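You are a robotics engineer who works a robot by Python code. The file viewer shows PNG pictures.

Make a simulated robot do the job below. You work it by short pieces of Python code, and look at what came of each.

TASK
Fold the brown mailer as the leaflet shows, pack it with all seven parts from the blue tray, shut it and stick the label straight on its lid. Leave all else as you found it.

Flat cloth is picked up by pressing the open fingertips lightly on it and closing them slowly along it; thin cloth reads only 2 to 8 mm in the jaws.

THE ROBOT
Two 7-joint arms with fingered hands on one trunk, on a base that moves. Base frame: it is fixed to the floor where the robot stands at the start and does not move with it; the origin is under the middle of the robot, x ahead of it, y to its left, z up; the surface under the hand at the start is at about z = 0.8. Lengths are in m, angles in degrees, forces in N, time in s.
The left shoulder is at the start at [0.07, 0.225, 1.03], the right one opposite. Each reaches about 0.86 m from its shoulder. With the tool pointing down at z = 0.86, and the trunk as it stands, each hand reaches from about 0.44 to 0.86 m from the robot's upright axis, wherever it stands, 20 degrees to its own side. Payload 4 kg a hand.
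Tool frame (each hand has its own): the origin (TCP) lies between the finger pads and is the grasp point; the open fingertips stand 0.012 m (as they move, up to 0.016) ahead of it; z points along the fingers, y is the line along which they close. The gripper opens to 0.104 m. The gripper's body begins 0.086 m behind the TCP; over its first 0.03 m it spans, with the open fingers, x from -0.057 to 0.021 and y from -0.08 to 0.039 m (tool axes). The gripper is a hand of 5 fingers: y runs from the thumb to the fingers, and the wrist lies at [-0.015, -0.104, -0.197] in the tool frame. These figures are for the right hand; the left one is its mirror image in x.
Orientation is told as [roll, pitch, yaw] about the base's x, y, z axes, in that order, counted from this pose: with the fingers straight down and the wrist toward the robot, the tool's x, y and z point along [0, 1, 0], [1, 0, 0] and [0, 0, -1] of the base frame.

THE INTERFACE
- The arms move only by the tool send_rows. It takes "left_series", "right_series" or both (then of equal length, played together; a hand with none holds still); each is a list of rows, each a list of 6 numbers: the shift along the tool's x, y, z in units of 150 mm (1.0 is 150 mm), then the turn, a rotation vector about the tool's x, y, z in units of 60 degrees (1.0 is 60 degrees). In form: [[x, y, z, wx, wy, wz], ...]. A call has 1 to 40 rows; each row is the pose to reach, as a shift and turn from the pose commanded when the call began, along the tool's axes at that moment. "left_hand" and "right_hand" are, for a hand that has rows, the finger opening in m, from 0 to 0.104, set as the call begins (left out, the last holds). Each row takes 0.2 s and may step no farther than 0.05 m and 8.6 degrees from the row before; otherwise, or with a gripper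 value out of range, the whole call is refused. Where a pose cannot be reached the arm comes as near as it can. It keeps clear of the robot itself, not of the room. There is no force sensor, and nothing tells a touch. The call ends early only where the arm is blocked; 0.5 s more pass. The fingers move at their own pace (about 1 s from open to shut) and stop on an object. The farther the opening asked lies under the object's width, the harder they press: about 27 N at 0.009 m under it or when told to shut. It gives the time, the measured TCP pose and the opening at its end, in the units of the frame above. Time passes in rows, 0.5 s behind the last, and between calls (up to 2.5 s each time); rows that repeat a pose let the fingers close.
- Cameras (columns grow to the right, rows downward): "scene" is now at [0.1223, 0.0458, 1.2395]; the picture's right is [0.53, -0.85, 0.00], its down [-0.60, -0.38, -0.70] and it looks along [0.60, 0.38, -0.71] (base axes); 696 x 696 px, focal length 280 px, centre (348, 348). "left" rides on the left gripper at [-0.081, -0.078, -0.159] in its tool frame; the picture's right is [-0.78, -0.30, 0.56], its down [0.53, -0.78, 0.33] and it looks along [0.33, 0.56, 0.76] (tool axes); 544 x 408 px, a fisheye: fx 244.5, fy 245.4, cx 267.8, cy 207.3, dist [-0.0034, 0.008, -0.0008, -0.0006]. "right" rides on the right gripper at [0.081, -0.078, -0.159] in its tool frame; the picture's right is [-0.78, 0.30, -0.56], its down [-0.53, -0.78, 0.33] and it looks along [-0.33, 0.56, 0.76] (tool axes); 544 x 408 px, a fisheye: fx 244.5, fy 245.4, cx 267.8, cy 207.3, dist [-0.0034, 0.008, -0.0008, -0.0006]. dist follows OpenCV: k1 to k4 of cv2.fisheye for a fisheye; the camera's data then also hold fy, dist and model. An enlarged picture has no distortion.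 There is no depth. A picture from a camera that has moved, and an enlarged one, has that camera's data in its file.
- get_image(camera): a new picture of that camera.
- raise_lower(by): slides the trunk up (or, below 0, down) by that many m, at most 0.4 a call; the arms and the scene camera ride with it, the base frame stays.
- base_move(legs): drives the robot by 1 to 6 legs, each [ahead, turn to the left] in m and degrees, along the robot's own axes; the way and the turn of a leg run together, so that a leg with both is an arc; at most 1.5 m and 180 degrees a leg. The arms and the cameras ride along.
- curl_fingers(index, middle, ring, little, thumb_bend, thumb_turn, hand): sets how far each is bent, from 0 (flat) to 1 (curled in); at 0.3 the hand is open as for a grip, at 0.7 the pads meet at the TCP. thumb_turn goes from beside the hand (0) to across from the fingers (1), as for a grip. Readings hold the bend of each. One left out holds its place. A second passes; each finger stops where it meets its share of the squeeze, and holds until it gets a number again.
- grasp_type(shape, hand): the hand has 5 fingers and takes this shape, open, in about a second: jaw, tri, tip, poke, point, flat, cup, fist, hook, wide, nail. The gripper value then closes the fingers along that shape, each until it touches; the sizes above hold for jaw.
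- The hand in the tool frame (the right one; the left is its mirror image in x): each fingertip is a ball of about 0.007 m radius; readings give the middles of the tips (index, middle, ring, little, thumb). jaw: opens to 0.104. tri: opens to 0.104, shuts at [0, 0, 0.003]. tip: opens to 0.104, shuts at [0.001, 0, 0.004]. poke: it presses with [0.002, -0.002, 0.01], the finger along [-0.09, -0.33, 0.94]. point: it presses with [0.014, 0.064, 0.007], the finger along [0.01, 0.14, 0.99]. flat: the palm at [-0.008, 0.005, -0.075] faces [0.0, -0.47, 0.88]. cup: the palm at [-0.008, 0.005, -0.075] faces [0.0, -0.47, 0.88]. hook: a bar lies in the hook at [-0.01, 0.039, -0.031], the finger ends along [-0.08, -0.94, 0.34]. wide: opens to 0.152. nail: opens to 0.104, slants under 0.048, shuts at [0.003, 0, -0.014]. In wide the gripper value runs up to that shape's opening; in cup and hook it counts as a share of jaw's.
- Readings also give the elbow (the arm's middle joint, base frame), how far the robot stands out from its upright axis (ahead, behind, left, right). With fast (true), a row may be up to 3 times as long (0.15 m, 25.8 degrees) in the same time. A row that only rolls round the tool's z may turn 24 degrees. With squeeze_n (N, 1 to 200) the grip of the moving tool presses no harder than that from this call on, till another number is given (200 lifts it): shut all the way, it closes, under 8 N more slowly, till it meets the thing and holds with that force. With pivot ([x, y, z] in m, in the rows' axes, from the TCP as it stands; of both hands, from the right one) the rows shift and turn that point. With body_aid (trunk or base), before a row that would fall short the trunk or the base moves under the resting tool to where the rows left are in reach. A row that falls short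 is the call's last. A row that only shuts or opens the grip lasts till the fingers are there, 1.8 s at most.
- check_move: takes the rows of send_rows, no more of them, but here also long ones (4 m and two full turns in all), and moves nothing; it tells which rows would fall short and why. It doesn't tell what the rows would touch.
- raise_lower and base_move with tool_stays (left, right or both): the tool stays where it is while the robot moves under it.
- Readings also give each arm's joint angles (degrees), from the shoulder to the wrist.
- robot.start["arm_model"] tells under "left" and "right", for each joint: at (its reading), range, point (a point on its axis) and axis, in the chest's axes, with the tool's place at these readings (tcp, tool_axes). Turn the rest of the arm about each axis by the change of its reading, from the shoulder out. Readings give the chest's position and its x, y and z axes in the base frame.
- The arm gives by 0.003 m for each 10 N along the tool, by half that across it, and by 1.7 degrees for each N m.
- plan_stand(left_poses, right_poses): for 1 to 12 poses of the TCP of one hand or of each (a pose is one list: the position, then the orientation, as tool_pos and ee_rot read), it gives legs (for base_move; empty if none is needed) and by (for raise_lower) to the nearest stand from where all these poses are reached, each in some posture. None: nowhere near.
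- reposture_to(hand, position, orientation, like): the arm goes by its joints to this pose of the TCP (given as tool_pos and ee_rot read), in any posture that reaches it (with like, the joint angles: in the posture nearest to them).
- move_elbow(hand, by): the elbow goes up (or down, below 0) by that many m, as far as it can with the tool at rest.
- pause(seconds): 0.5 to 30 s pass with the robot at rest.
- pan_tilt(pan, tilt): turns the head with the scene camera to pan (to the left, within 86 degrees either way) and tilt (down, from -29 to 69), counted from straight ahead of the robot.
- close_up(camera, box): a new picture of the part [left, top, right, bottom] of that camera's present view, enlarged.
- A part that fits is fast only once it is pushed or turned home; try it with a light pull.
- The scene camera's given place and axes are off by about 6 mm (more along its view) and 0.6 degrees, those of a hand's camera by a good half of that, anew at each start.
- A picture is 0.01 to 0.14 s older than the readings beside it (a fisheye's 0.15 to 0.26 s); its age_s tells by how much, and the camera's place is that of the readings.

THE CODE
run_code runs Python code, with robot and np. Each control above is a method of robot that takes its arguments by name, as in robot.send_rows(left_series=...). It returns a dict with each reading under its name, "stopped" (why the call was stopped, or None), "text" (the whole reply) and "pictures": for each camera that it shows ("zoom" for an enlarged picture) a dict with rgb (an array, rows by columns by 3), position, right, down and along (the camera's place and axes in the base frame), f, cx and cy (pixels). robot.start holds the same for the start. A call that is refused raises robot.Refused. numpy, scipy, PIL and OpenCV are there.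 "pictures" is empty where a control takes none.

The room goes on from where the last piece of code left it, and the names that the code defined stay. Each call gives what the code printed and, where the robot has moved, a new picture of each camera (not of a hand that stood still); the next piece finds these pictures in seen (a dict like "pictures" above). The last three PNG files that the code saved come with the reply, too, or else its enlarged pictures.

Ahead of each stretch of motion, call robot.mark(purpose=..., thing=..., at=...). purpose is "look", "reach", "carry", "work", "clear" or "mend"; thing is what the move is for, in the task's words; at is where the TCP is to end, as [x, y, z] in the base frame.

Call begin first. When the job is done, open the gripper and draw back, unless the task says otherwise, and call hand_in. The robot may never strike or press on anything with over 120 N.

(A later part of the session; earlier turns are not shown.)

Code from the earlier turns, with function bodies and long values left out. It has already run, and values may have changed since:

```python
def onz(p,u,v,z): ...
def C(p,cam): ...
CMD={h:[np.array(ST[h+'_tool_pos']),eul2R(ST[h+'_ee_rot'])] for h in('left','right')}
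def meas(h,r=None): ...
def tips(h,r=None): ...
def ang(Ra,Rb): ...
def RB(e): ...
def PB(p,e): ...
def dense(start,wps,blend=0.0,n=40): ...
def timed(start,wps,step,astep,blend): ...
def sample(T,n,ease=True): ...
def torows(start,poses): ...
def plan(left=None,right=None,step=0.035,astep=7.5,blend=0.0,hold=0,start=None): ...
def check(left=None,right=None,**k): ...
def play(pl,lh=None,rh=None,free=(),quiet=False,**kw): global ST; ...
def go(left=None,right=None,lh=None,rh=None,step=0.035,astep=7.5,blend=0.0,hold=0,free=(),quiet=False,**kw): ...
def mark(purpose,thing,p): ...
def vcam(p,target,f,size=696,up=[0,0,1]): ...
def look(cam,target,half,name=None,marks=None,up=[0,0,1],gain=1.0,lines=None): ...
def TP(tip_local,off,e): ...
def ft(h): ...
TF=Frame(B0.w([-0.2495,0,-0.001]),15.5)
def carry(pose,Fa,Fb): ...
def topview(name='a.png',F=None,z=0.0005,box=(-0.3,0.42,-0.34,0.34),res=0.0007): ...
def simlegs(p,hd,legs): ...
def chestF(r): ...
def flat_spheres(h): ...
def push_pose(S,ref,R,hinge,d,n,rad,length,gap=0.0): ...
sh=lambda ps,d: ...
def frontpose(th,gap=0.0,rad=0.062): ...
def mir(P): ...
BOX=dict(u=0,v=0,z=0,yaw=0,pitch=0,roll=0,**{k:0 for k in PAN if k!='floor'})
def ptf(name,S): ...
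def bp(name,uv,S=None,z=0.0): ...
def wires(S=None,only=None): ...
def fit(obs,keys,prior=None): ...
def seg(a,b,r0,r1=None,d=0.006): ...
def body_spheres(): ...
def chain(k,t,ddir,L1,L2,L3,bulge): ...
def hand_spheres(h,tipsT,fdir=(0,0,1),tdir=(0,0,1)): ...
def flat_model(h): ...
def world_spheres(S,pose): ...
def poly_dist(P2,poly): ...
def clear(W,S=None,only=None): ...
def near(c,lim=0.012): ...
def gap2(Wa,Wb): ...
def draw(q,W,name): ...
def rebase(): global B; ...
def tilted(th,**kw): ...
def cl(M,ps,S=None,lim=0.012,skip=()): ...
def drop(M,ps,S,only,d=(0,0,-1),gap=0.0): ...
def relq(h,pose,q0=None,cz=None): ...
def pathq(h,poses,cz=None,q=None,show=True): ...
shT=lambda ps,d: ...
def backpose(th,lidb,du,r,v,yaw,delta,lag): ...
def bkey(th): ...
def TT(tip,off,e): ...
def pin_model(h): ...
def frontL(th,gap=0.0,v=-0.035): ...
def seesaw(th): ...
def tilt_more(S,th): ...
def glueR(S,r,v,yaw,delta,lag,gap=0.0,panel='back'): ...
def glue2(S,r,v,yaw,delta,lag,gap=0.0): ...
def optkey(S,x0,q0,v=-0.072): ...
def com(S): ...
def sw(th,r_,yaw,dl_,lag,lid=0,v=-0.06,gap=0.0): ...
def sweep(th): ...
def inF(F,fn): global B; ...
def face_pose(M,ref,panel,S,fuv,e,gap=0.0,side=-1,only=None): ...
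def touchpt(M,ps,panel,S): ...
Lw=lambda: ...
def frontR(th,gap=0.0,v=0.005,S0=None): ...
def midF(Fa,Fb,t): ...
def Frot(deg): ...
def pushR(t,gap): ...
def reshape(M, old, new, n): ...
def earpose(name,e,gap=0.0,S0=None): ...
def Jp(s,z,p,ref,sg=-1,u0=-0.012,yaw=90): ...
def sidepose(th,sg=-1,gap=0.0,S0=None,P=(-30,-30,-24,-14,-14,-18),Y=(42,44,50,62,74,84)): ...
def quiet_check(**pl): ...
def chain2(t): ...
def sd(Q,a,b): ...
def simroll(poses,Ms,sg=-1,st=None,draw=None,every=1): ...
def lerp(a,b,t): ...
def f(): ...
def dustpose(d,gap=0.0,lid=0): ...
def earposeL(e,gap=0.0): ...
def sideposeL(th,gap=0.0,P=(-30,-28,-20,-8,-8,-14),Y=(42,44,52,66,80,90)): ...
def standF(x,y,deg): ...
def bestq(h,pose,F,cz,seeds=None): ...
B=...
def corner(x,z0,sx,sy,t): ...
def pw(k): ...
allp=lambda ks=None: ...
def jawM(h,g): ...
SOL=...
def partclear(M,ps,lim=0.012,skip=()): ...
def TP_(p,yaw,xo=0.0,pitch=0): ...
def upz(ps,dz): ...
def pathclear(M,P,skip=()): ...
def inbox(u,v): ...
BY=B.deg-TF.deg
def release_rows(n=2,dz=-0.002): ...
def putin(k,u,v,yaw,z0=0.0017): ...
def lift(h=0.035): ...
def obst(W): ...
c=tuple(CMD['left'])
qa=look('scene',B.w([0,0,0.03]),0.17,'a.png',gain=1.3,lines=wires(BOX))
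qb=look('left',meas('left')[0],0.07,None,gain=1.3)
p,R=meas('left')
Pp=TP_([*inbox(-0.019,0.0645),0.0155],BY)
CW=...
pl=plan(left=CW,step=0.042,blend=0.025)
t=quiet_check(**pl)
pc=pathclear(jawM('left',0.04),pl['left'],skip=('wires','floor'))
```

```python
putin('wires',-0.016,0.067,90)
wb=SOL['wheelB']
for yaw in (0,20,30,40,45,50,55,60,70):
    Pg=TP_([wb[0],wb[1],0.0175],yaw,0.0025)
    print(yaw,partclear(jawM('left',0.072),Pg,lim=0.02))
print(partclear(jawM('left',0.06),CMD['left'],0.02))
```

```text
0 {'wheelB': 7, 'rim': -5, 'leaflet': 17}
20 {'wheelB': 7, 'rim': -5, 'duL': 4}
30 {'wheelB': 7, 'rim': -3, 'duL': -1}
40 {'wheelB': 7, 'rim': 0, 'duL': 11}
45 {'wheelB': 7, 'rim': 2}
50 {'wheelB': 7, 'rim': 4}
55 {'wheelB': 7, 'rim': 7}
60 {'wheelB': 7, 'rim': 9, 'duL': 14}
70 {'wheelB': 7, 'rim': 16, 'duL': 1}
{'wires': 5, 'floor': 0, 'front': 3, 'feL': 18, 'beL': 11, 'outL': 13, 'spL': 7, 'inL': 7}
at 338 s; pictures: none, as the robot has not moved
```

```python
Pg=TP_([wb[0],wb[1],0.0182],55,0.0025)
c=tuple(CMD['left'])
RW=[upz(c,0.08),TP_([*inbox(-0.018,0.10),0.12],2),TP_([0.205,0.28,0.115],28),TP_([0.27,0.405,0.095],50),TP_([0.345,0.39,0.068],55),Pg]
pl=plan(left=RW,step=0.042,blend=0.022)
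pl['left'].insert(-1,upz(Pg,0.008))
t=quiet_check(**pl);print(len(pl['left']),t)
for i,p in enumerate(pl['left']): print(np.round(TF.l(p[0]),3),partclear(jawM('left',0.058 if i<4 else 0.072),p,lim=0.015))
```

```text
16 every row is in reach
[0.189 0.108 0.035] {'wires': 11, 'front': 4, 'beL': 12, 'outL': 15, 'spL': 8, 'inL': 8}
[0.189 0.108 0.073] {'spL': 12, 'inL': 12}
[0.19  0.124 0.107] {}
[0.193 0.158 0.119] {}
[0.196 0.194 0.118] {}
[0.2   0.231 0.117] {}
[0.204 0.267 0.115] {}
[0.216 0.302 0.112] {}
[0.234 0.336 0.106] {}
[0.251 0.369 0.101] {}
[0.273 0.399 0.094] {}
[0.309 0.397 0.081] {}
[0.342 0.389 0.064] {}
[0.354 0.38  0.036] {'wheelB': 12}
[0.36  0.374 0.026] {'wheelB': 7, 'rim': 9}
[0.36  0.374 0.018] {'wheelB': 7, 'rim': 7}
at 338 s; pictures: scene
```

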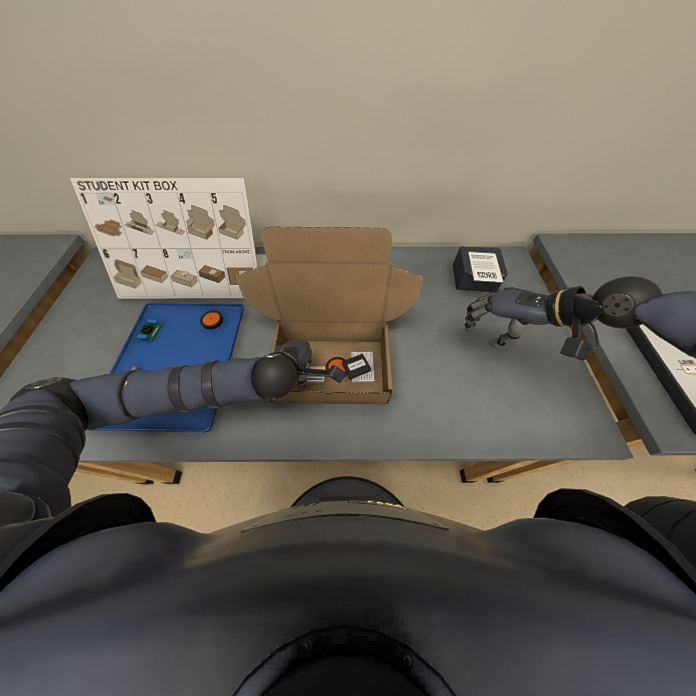

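```python
mark('clear','jumper wires',upz(c,0.09)[0])
c2=shT(c,[0.003,0,0]) if 'shT' in globals() else c
print(TF.l(c2[0])-TF.l(c[0]))
play({'left':[c2,c2,upz(c2,0.004),upz(c2,0.02),upz(c2,0.055),upz(c2,0.092)]},lh=0.06,quiet=True)
mark('reach','wheel',Pg[0])
pl=plan(left=RW[1:],step=0.042,blend=0.022);pl['left'].insert(-1,upz(Pg,0.007))
play(pl,lh=0.072)
print(TF.l(meas('left')[0]))
look('scene',B.w([0,0,0.03]),0.17,'a.png',gain=1.3)
look('left',meas('left')[0],0.07,'b.png',gain=1.3)
```

```text
[0.003 0.    0.   ]
left at [0.1459 0.3337 0.0163] err mm [ 1.6 -1.7 -0.9] deg 0.3 gap 0.0714 q [ 50  46 -67  85  27 -83  96] chest 1.217
[0.3612 0.3723 0.0173]
at 343 s; pictures: scene, left, a.png, b.png
```

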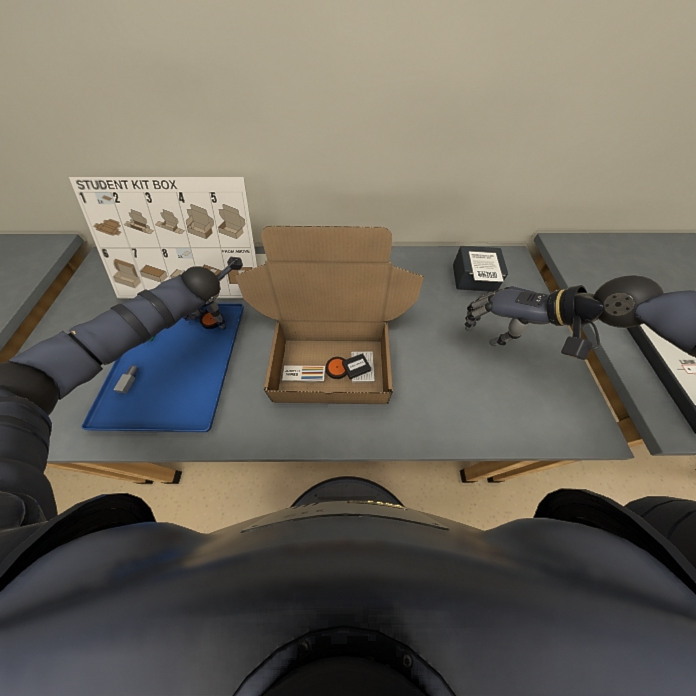

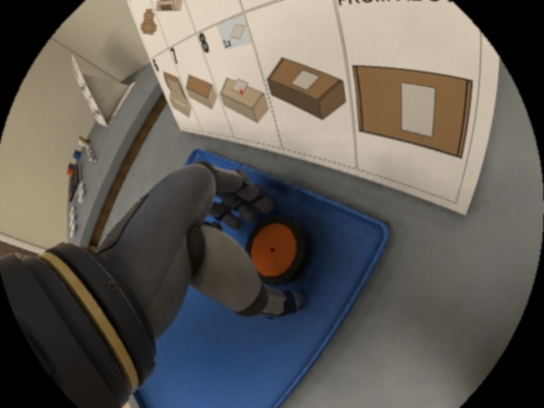

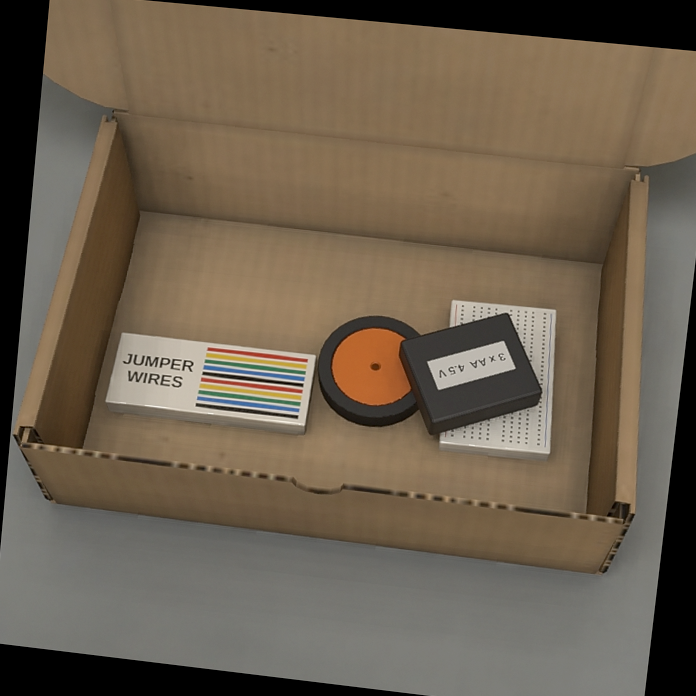

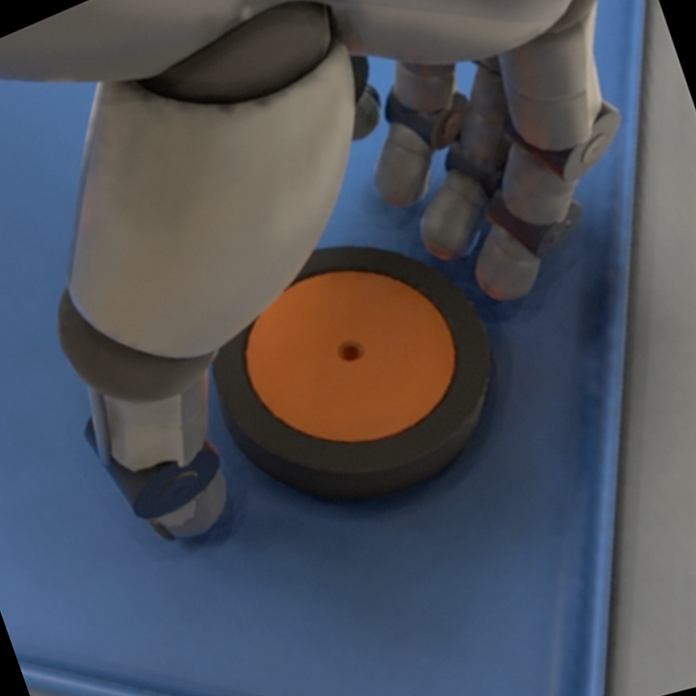

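```python
c=tuple(CMD['left'])
play({'left':[upz(c,0.0005)]},lh=0.0,squeeze_n=15)
Pp=TP_([*inbox(-0.013,0.014),0.0275],BY,0.001)
mark('carry','wheel',Pp[0])
print(lift())
look('left',meas('left')[0],0.07,'b.png',gain=1.3)
print(partclear(jawM('left',0.056),Pp),partclear(jawM('left',0.072),Pp))
```

```text
left at [0.1461 0.3353 0.017 ] err mm [ 1.7 -0.1 -0.7] deg 0.3 gap 0.0521 q [ 50  46 -67  85  27 -83  96] chest 1.217
left at [0.1462 0.3341 0.0511] err mm [ 1.9 -1.2 -1.6] deg 0.4 gap 0.0485 q [ 53  48 -66  89  29 -87  95] chest 1.220
0.0485
{'wires': 7, 'wheelA': 1, 'floor': 12, 'front': 10} {'wheelA': 2, 'floor': 12, 'front': 7}
at 345 s; pictures: scene, left, b.png
```

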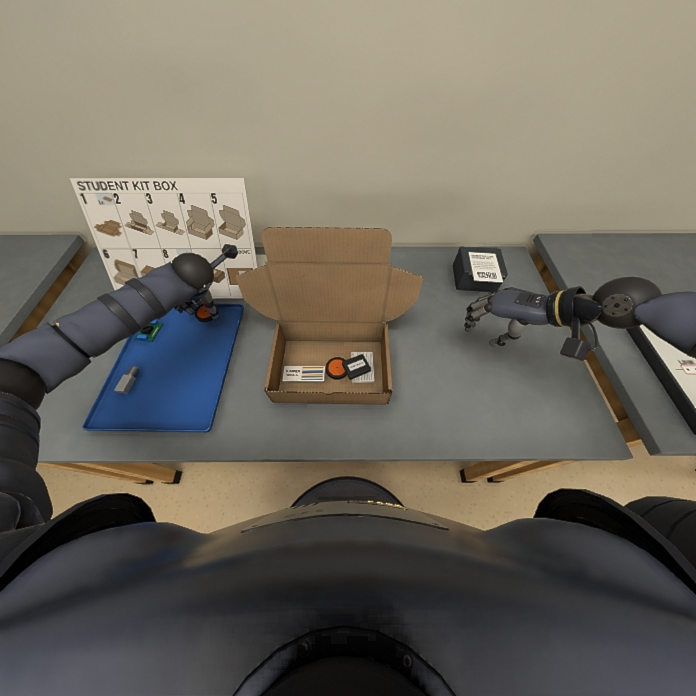

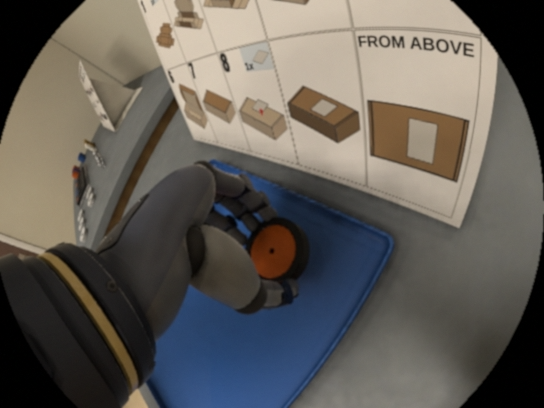

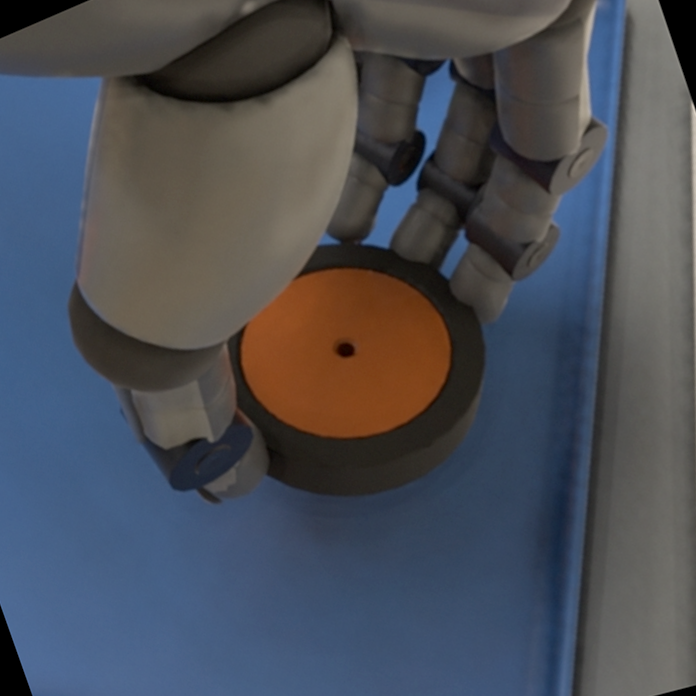

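```python
CW=[TP_([0.335,0.395,0.08],55),TP_([0.262,0.40,0.11],50),TP_([0.195,0.27,0.122],26),TP_([*inbox(-0.014,0.06),0.122],2),upz(Pp,0.07),upz(Pp,0.018)]
pl=plan(left=CW,step=0.042,blend=0.025);pl['left']+=[upz(Pp,0.005),Pp]
t=quiet_check(**pl);print(len(pl['left']),t)
pc=pathclear(jawM('left',0.056),pl['left'],skip=('wheelB','floor','wheelA'));print(pc)
if 'every row' in t and all(v>=3 for k,v in pc.items()):
    mark('carry','wheel',Pp[0]);play(pl)
    look('scene',B.w([0,0,0.03]),0.17,'a.png',gain=1.3)
    look('left',meas('left')[0],0.07,'b.png',gain=1.3)
```

```text
17 every row is in reach
{'wires': 7, 'front': 10}
left at [-0.0098  0.0104  0.0278] err mm [ 3.2 -2.6  1.3] deg 0.4 gap 0.0485 q [ 48  30 -85 119  13 -90  85] chest 1.220
at 349 s; pictures: scene, left, a.png, b.png
```

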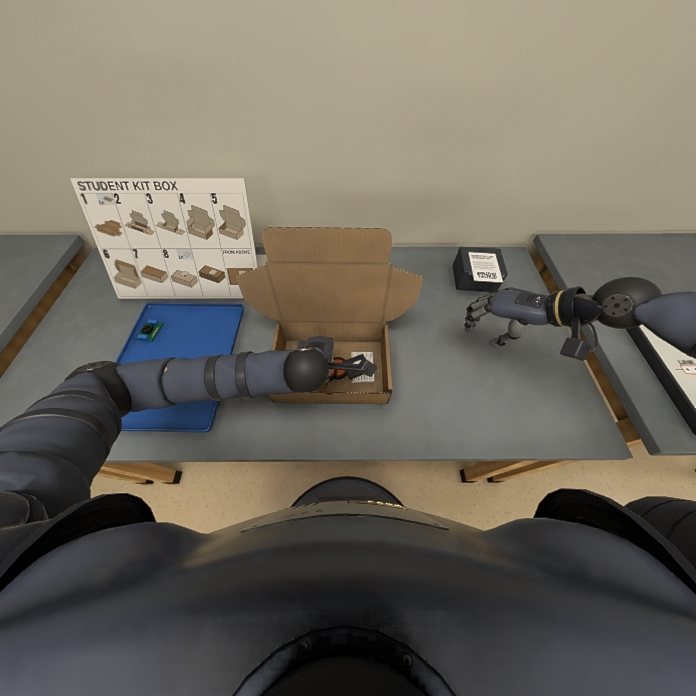

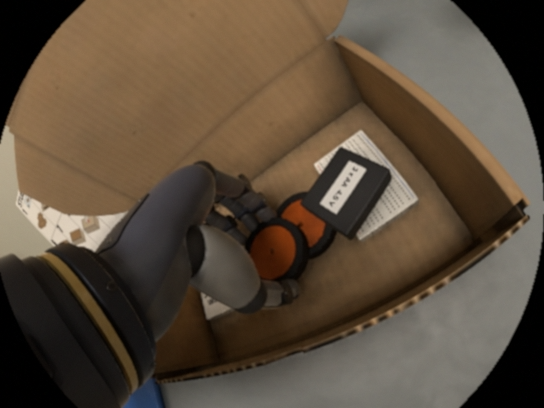

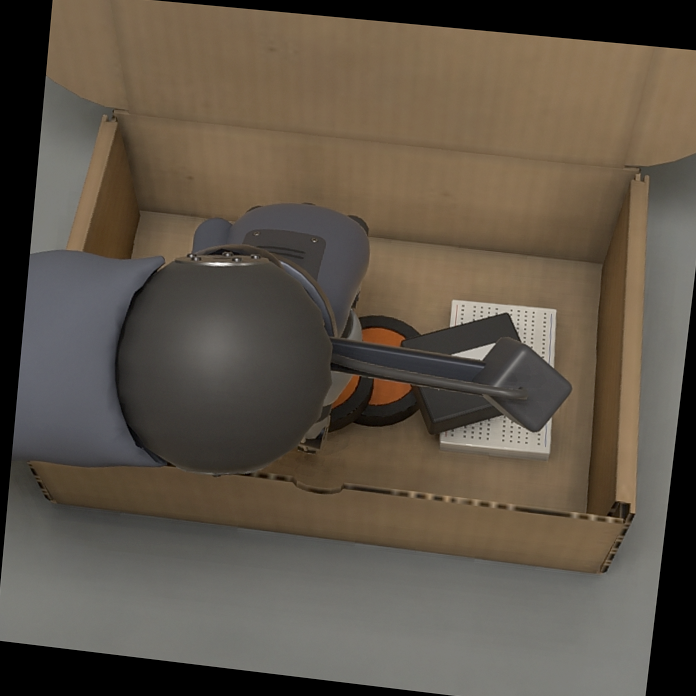

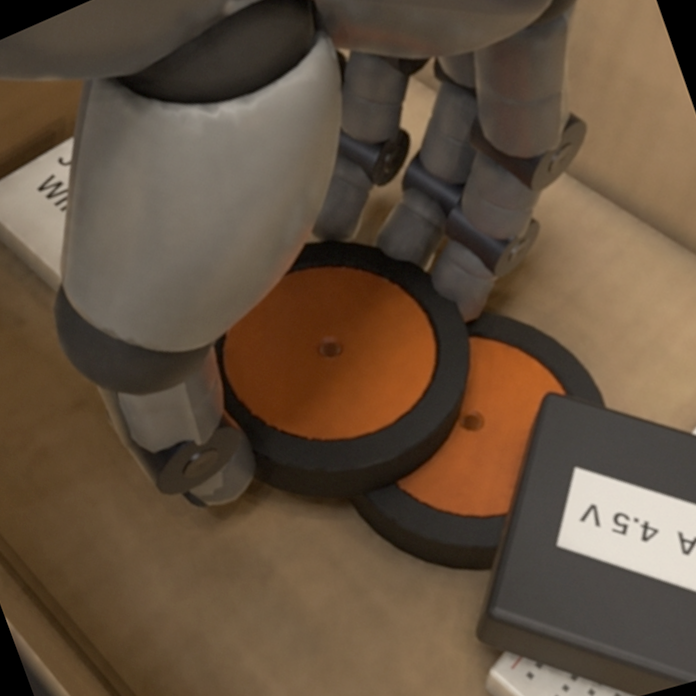

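```python
putin('wheelB',-0.009,0.012,0,0.0137)
for u in (0.028,0.032,0.036,0.04):
  for pit in (0,-6):
    P=TP_([*inbox(u,0.064),0.0165],BY,0,pit)
    print(u,pit,partclear(jawM('left',0.036),P,0.015))
P=TP_([*inbox(0.002,-0.058),0.042],BY,0.003);print(partclear(jawM('left',0.074),P,0.015))
pb=SOL['pcb']
for xo in (0,0.003,0.006):
    print(xo,partclear(jawM('left',0.076),TP_([pb[0],pb[1],0.0175],-8.7,xo),0.02))
look('scene',TF.w([pb[0],pb[1],0.01]),0.06,'a.png',gain=1.3)
```

```text
0.028 0 {'wires': -7, 'floor': 1, 'back': -4, 'beL': 11, 'outL': 14, 'spL': 7, 'inL': 7}
0.028 -6 {'wires': -7, 'wheelB': 14, 'floor': 0, 'back': -1, 'beL': 11, 'outL': 14, 'spL': 8, 'inL': 8}
0.032 0 {'wires': -5, 'floor': 1, 'back': -8, 'beL': 11, 'outL': 14, 'spL': 7, 'inL': 7}
0.032 -6 {'wires': -6, 'wheelB': 14, 'floor': 0, 'back': -5, 'beL': 11, 'outL': 14, 'spL': 8, 'inL': 8}
0.036 0 {'wires': -2, 'floor': 1, 'back': -10, 'lid': 12, 'beL': 11, 'outL': 14, 'spL': 7, 'inL': 7}
0.036 -6 {'wires': -3, 'wheelB': 15, 'floor': 0, 'back': -9, 'lid': 14, 'beL': 11, 'outL': 14, 'spL': 8, 'inL': 8}
0.04 0 {'wires': 2, 'floor': 1, 'back': -10, 'lid': 9, 'beL': 11, 'outL': 14, 'spL': 7, 'inL': 7}
0.04 -6 {'wires': 0, 'floor': 0, 'back': -10, 'lid': 11, 'beL': 11, 'outL': 14, 'spL': 8, 'inL': 8}
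{'batt': 7}
0 {'pcb': 7, 'rim': 3}
0.003 {'pcb': 7, 'rim': 4}
0.006 {'pcb': 7, 'rim': 6}
at 349 s; pictures: a.png
```

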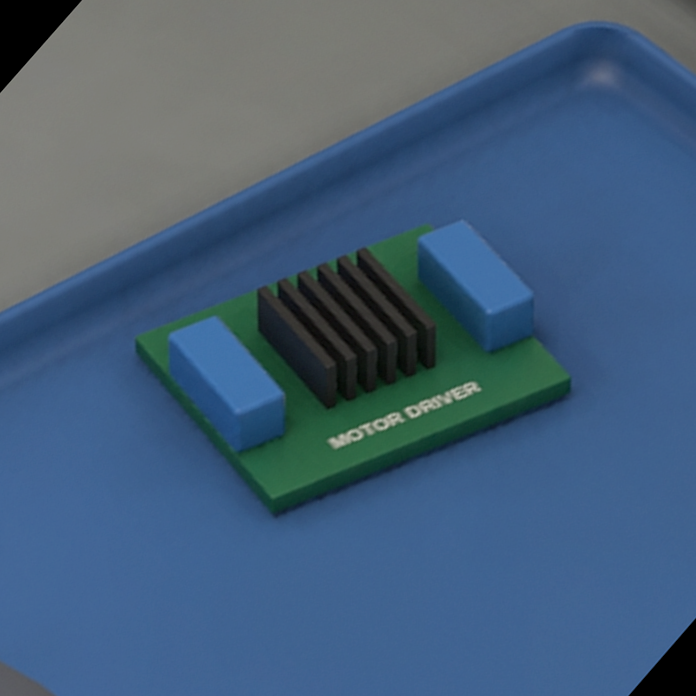

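```python
q=look('scene',TF.w([pb[0],pb[1],0.01]),0.06,None,gain=1.3)
cs=np.array([TF.l(onz(q,u,v,TF.w([0,0,0.0085])[2])) for u,v in((137,341),(430,226),(570,377),(276,499))]);print(cs,cs.mean(0))
d=(cs[1]-cs[0]+cs[2]-cs[3]);print(np.degrees(np.arctan2(d[1],d[0])))
c=tuple(CMD['left'])
Pg=TP_([pb[0],pb[1],0.0178],-8.7,0.003)
RW=[TP_([*inbox(-0.014,0.08),0.12],-3),TP_([0.21,0.29,0.115],-6),TP_([0.29,0.49,0.085],-8.7),upz(Pg,0.04)]
c2=c
rel=[c2,c2,upz(c2,0.004),upz(c2,0.02),upz(c2,0.053),upz(c2,0.085)]
pl=plan(left=RW,step=0.044,blend=0.025,start={'left':rel[-1]})
pc=pathclear(jawM('left',0.076),rel[2:]+pl['left']);t=quiet_check(left=rel+pl['left']);print(pc,t)
if 'every row' in t and min(pc.values())>=3:
    mark('clear','wheel',rel[-1][0])
    play({'left':rel},lh=0.076,quiet=True)
    mark('reach','motor driver board',Pg[0])
    play(pl)
    look('scene',B.w([0,0,0.03]),0.17,'a.png',gain=1.3)
    qb=look('left',TF.w([pb[0],pb[1],0.01]),0.07,'b.png',gain=1.3)
```

```text
[[0.2973 0.5606 0.0085]
 [0.3563 0.5517 0.0085]
 [0.3488 0.5058 0.0085]
 [0.2907 0.5143 0.0085]] [0.3233 0.5331 0.0085]
-8.509685042923458
{'wheelA': 6, 'wheelB': 4, 'front': 7} every row is in reach
left at [0.1047 0.4905 0.0549] err mm [ 1.5 -1.5 -1.9] deg 0.2 gap 0.0778 q [ 52  74 -71  75  93 -35 -13] chest 1.218
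at 355 s; pictures: scene, left, a.png, b.png
```

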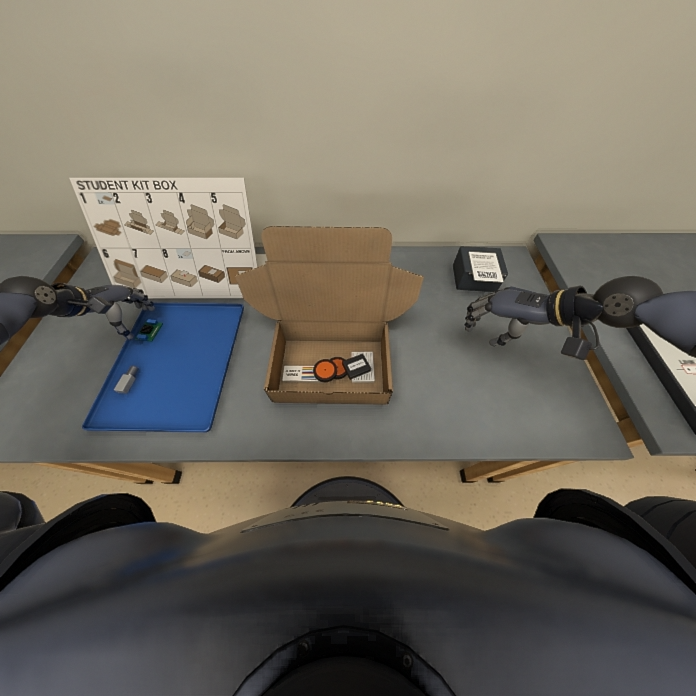

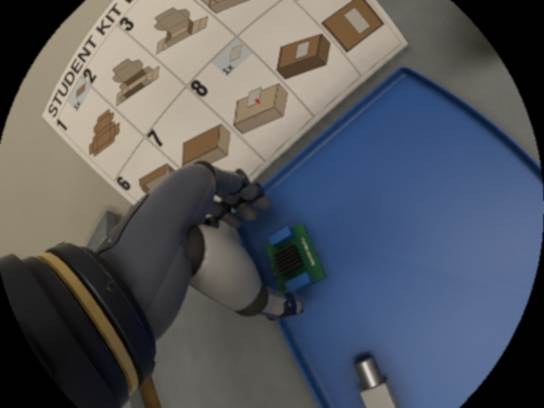

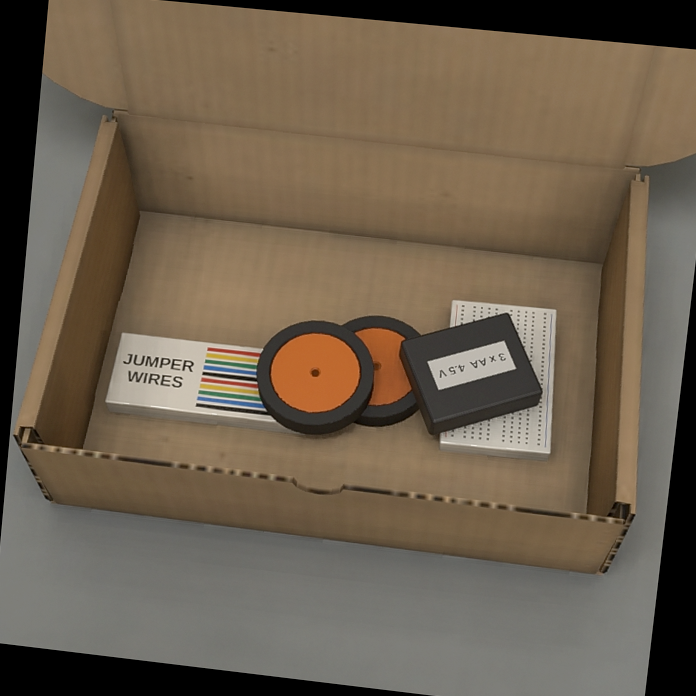

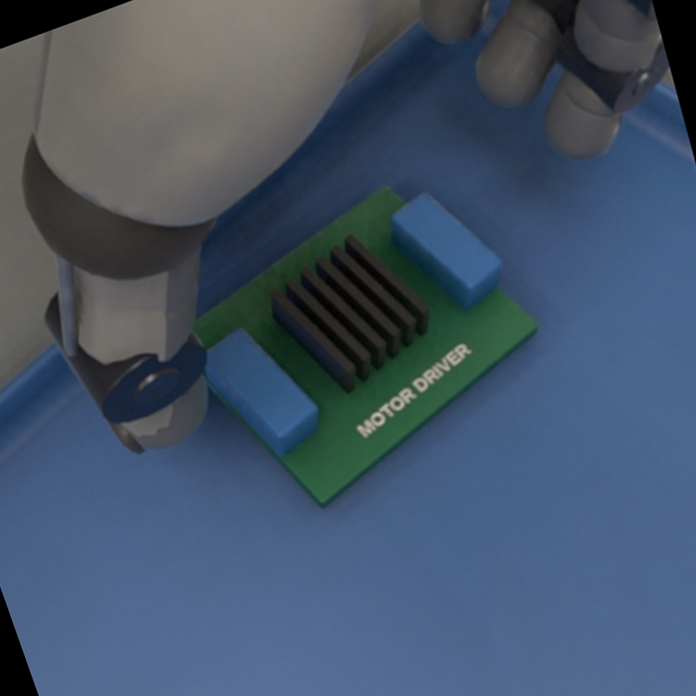

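```python
cs=np.array([TF.l(onz(qb,u,v,TF.w([0,0,0.0085])[2])) for u,v in((387,186),(537,326),(323,501))]);print(cs,(cs[0]+cs[2])/2)
bk=np.array([TF.l(onz(qb,u,v,TF.w([0,0,0.017])[2])) for u,v in((425,193),(502,263),(243,328),(319,410),(282,440))]);print(bk)
print(TF.l(meas('left')[0]))
```

```text
[[0.3607 0.5544 0.0085]
 [0.3524 0.5085 0.0085]
 [0.2954 0.5178 0.0085]] [0.328  0.5361 0.0085]
[[0.3592 0.5433 0.017 ]
 [0.3552 0.5206 0.017 ]
 [0.3106 0.5509 0.017 ]
 [0.3064 0.5278 0.017 ]
 [0.2973 0.5292 0.017 ]]
[0.3242 0.5301 0.0559]
at 355 s; pictures: none, as the robot has not moved
```

```python
SOL['pcb'][:2]=[0.3255,0.5352]
Pg=TP_([0.3255,0.5352,0.0188],-8.7,0.003)
mark('reach','motor driver board',Pg[0])
play({'left':[upz(Pg,0.02),upz(Pg,0.006),Pg]})
look('left',meas('left')[0],0.07,'a.png',gain=1.3)
print(TF.l(meas('left')[0]))
if TF.l(meas('left')[0])[2]<0.02:
    play({'left':[Pg]},lh=0.0,squeeze_n=12)
    Pp=TP_([*inbox(-0.015,0.0645),0.0275],BY)
    mark('carry','motor driver board',Pp[0])
    print(lift())
    qb=look('left',meas('left')[0],0.07,'b.png',gain=1.3)
```

```text
left at [0.1086 0.493  0.0176] err mm [ 3.   0.4 -0.2] deg 0.2 gap 0.0778 q [ 49  70 -71  70  95 -31 -17] chest 1.218
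[0.3281 0.5325 0.0186]
left at [0.1071 0.4924 0.0155] err mm [ 1.5 -0.3 -2.3] deg 0.2 gap 0.0538 q [ 49  70 -71  70  95 -31 -17] chest 1.218
left at [0.1077 0.4927 0.0527] err mm [ 2.1  0.1 -0.1] deg 0.2 gap 0.0533 q [ 51  73 -70  74  93 -35 -14] chest 1.218
0.0533
at 359 s; pictures: scene, left, a.png, b.png
```

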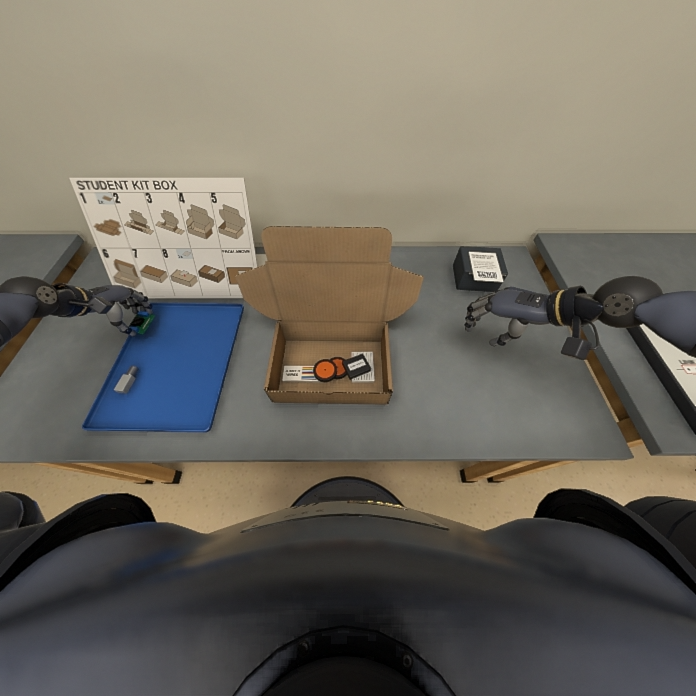

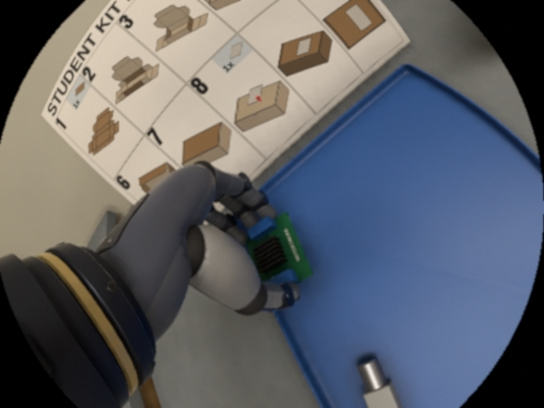

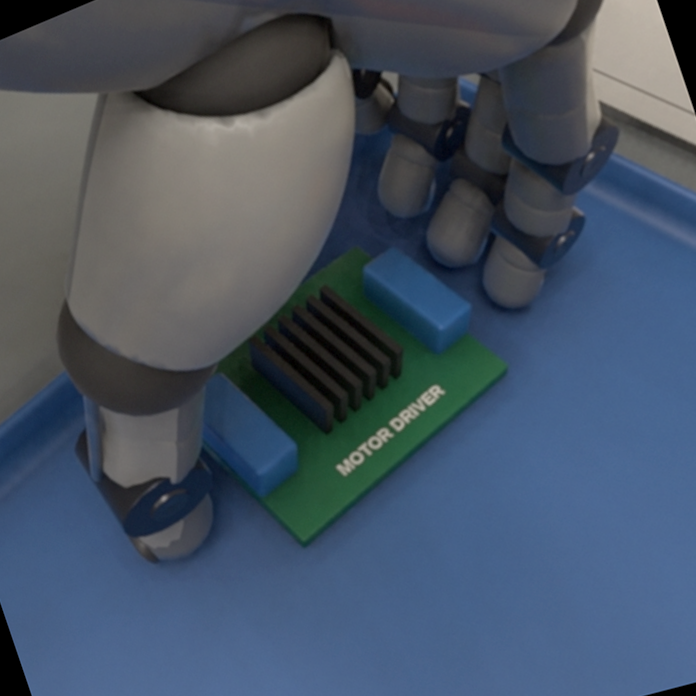

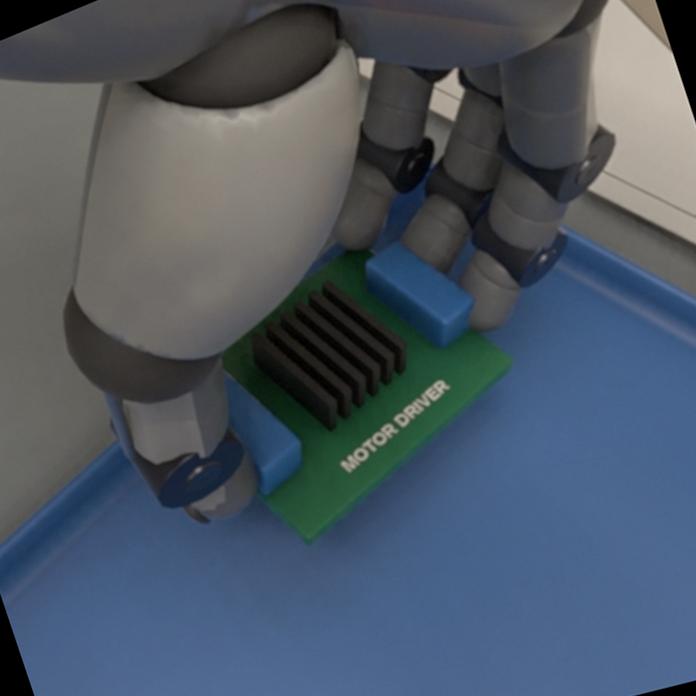

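```python
Pp=TP_([*inbox(-0.0145,0.0665),0.0272],BY)
print(partclear(jawM('left',0.058),Pp,0.02),partclear(jawM('left',0.076),Pp,0.02))
CW=[TP_([0.285,0.48,0.10],-8),TP_([0.205,0.29,0.122],-5),TP_([*inbox(-0.015,0.10),0.122],-2),upz(Pp,0.07),upz(Pp,0.02)]
pl=plan(left=CW,step=0.044,blend=0.025);pl['left']+=[upz(Pp,0.006),Pp]
t=quiet_check(**pl);print(len(pl['left']),t)
pc=pathclear(jawM('left',0.058),pl['left'],skip=('pcb','floor'));print(pc)
if 'every row' in t and all(v>=3 for k,v in pc.items()):
    mark('carry','motor driver board',Pp[0]);play(pl)
    look('scene',B.w([0,0,0.03]),0.17,'a.png',gain=1.3)
    look('left',meas('left')[0],0.07,'b.png',gain=1.3)
```

```text
{'wires': 9, 'floor': 12, 'front': 8, 'beL': 10, 'outL': 12, 'spL': 6, 'inL': 6} {'wires': 18, 'floor': 11, 'front': 5, 'beL': 10, 'outL': 12, 'spL': 6, 'inL': 6}
16 every row is in reach
{'spL': 6, 'inL': 6, 'beL': 10, 'front': 8, 'wires': 9}
left at [-0.0125  0.0644  0.0268] err mm [ 2.  -2.1  0.6] deg 0.1 gap 0.0528 q [ 46  40 -83 124  14 -84  82] chest 1.219
at 363 s; pictures: scene, left, a.png, b.png
```

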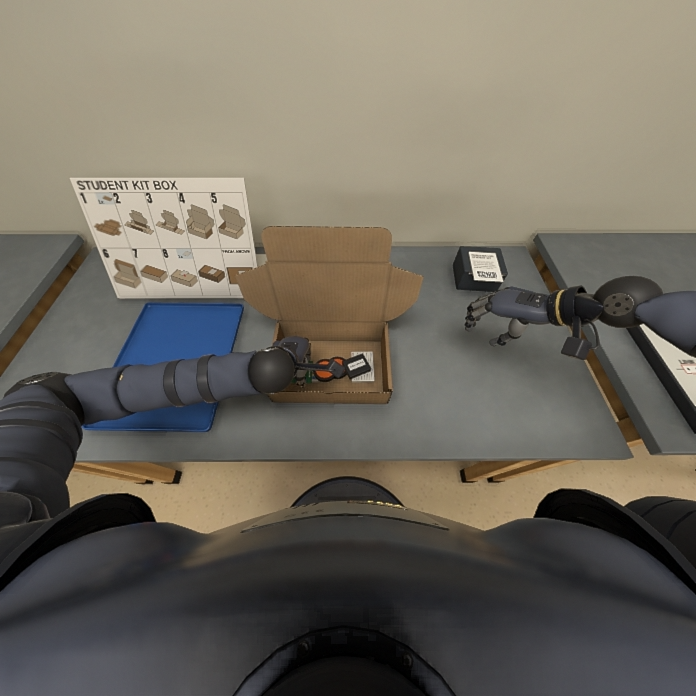

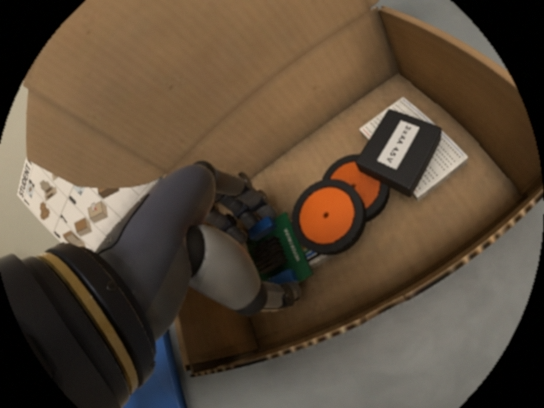

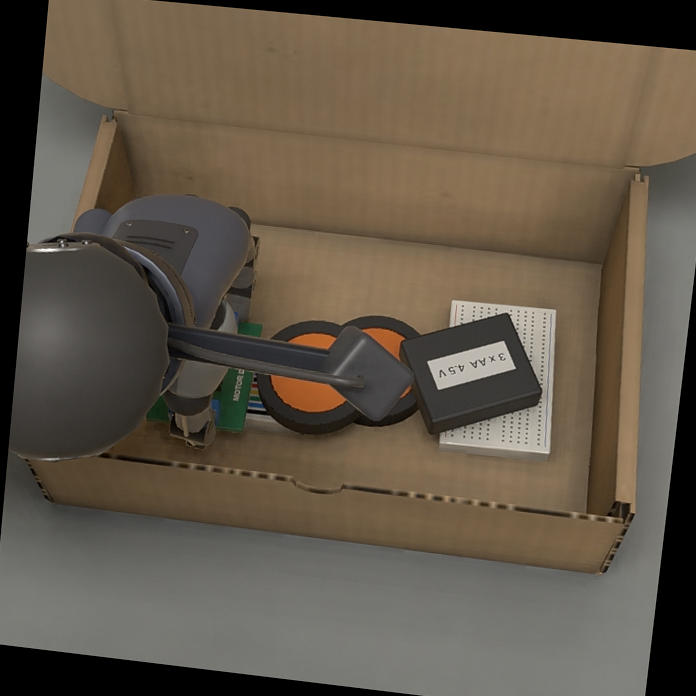

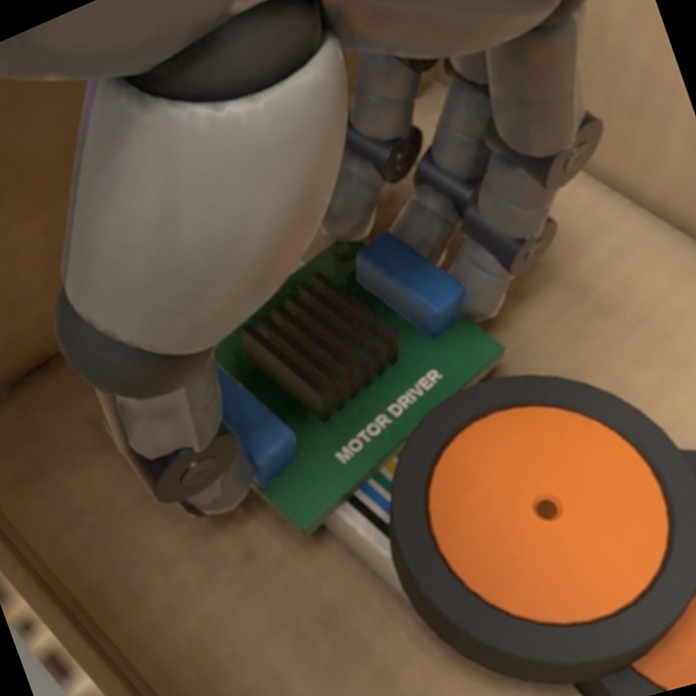

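```python
putin('pcb',-0.013,0.069,0,0.0137)
c=tuple(CMD['left'])
rel=[c,c,upz(c,0.004),upz(c,0.02),upz(c,0.053),upz(c,0.085)]
Pg=TP_([0.170,0.5305,0.0185],82,0.0025)
RW=[TP_([*inbox(-0.014,0.11),0.12],3),TP_([0.19,0.33,0.11],42),TP_([0.175,0.50,0.075],78),upz(Pg,0.035)]
pl=plan(left=RW,step=0.044,blend=0.025,start={'left':rel[-1]})
pc=pathclear(jawM('left',0.076),rel[2:]);pc2=pathclear(jawM('left',0.04),pl['left']+[Pg]);t=quiet_check(left=rel+pl['left']+[upz(Pg,0.015),Pg]);print(pc,pc2,t,len(pl['left']))
```

```text
{'pcb': 5, 'front': 5, 'beL': 10, 'spL': 6, 'inL': 6} {'motor': 7, 'rim': 3} every row is in reach 14
at 363 s; pictures: scene
```

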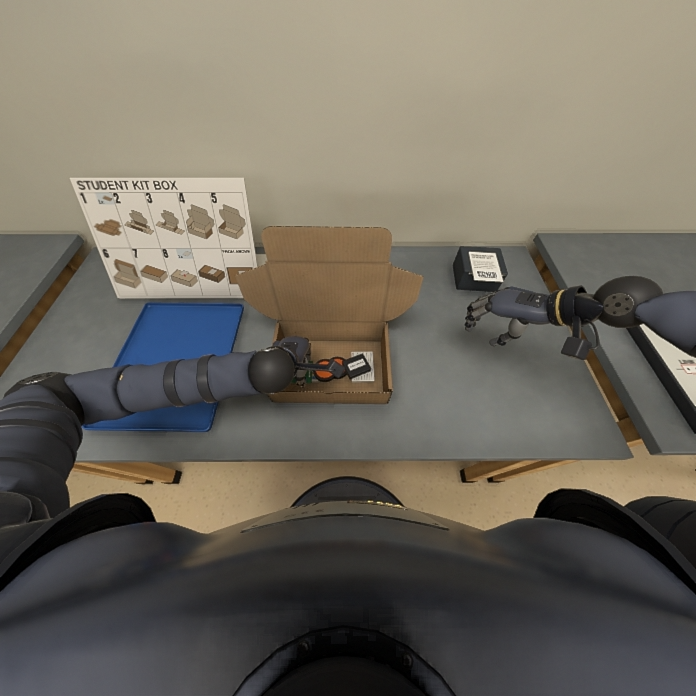

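```python
mark('clear','motor driver board',rel[-1][0])
play({'left':rel},lh=0.076,quiet=True)
mark('reach','gear motor',Pg[0])
play(pl,lh=0.038)
look('scene',B.w([0,0,0.03]),0.17,'a.png',gain=1.3)
qb=look('left',TF.w([0.175,0.53,0.015]),0.07,'b.png',gain=1.3,marks=[TF.w([0.170,0.5305,0.0227])])
```

```text
left at [-0.0457  0.487   0.052 ] err mm [ 1.2  0.5 -0.5] deg 0.2 gap 0.0377 q [ 37  81 -63 110  39 -85 120] chest 1.221
at 369 s; pictures: scene, left, a.png, b.png
```

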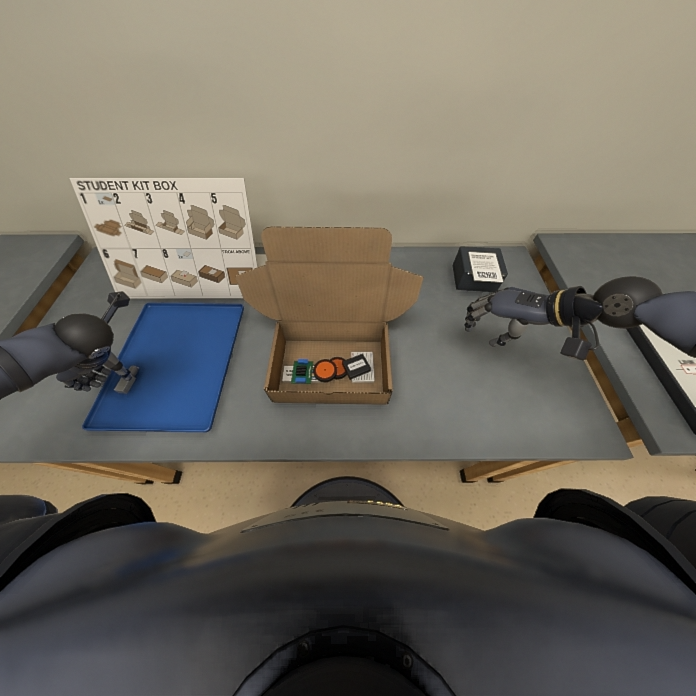

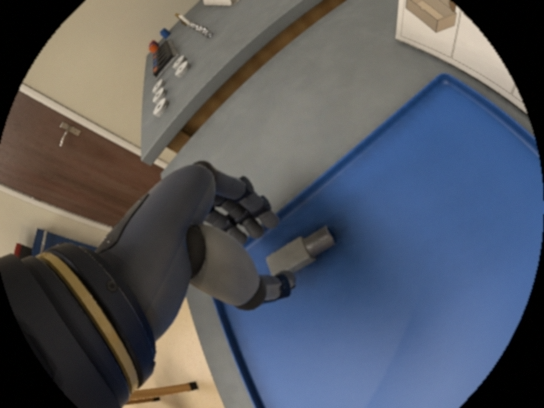

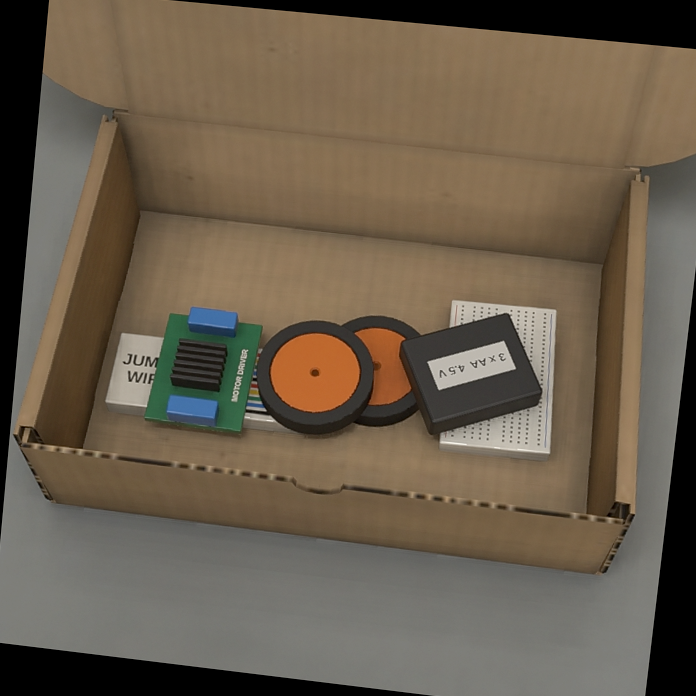

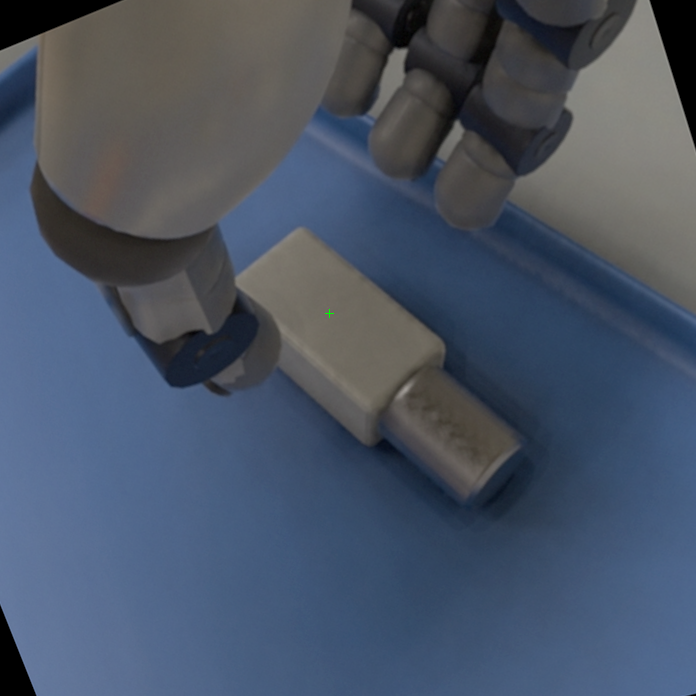

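```python
Pg=TP_([0.174,0.5295,0.0192],82,0.0025)
mark('reach','gear motor',Pg[0])
play({'left':[upz(Pg,0.018),upz(Pg,0.005),Pg]})
print(TF.l(meas('left')[0]))
if TF.l(meas('left')[0])[2]<0.021:
    play({'left':[Pg]},lh=0.0,squeeze_n=12)
    Pp=TP_([*inbox(0.002,-0.058),0.042],BY+20,-0.006)
    mark('carry','gear motor',Pp[0])
    print(lift())
    qb=look('left',meas('left')[0],0.07,'b.png',gain=1.3)
print(partclear(jawM('left',0.022),Pp,0.02),partclear(jawM('left',0.045),Pp,0.02))
```

```text
left at [-0.0421  0.4839  0.0185] err mm [ 0.8 -1.7  0.3] deg 0.2 gap 0.0377 q [ 39  78 -70 106  37 -82 123] chest 1.218
[0.1772 0.5275 0.0195]
left at [-0.0421  0.484   0.0186] err mm [ 0.8 -1.6  0.4] deg 0.2 gap 0.019 q [ 39  78 -70 106  37 -82 123] chest 1.218
left at [-0.042   0.4852  0.0517] err mm [ 0.9 -0.4 -1.5] deg 0.2 gap 0.0173 q [ 41  81 -67 109  40 -85 120] chest 1.218
0.0173
{'bread': 17, 'batt': -1, 'wheelA': 15, 'wheelB': 9} {'bread': 17, 'batt': 1, 'wheelA': 15, 'wheelB': 11}
at 372 s; pictures: scene, left, b.png
```

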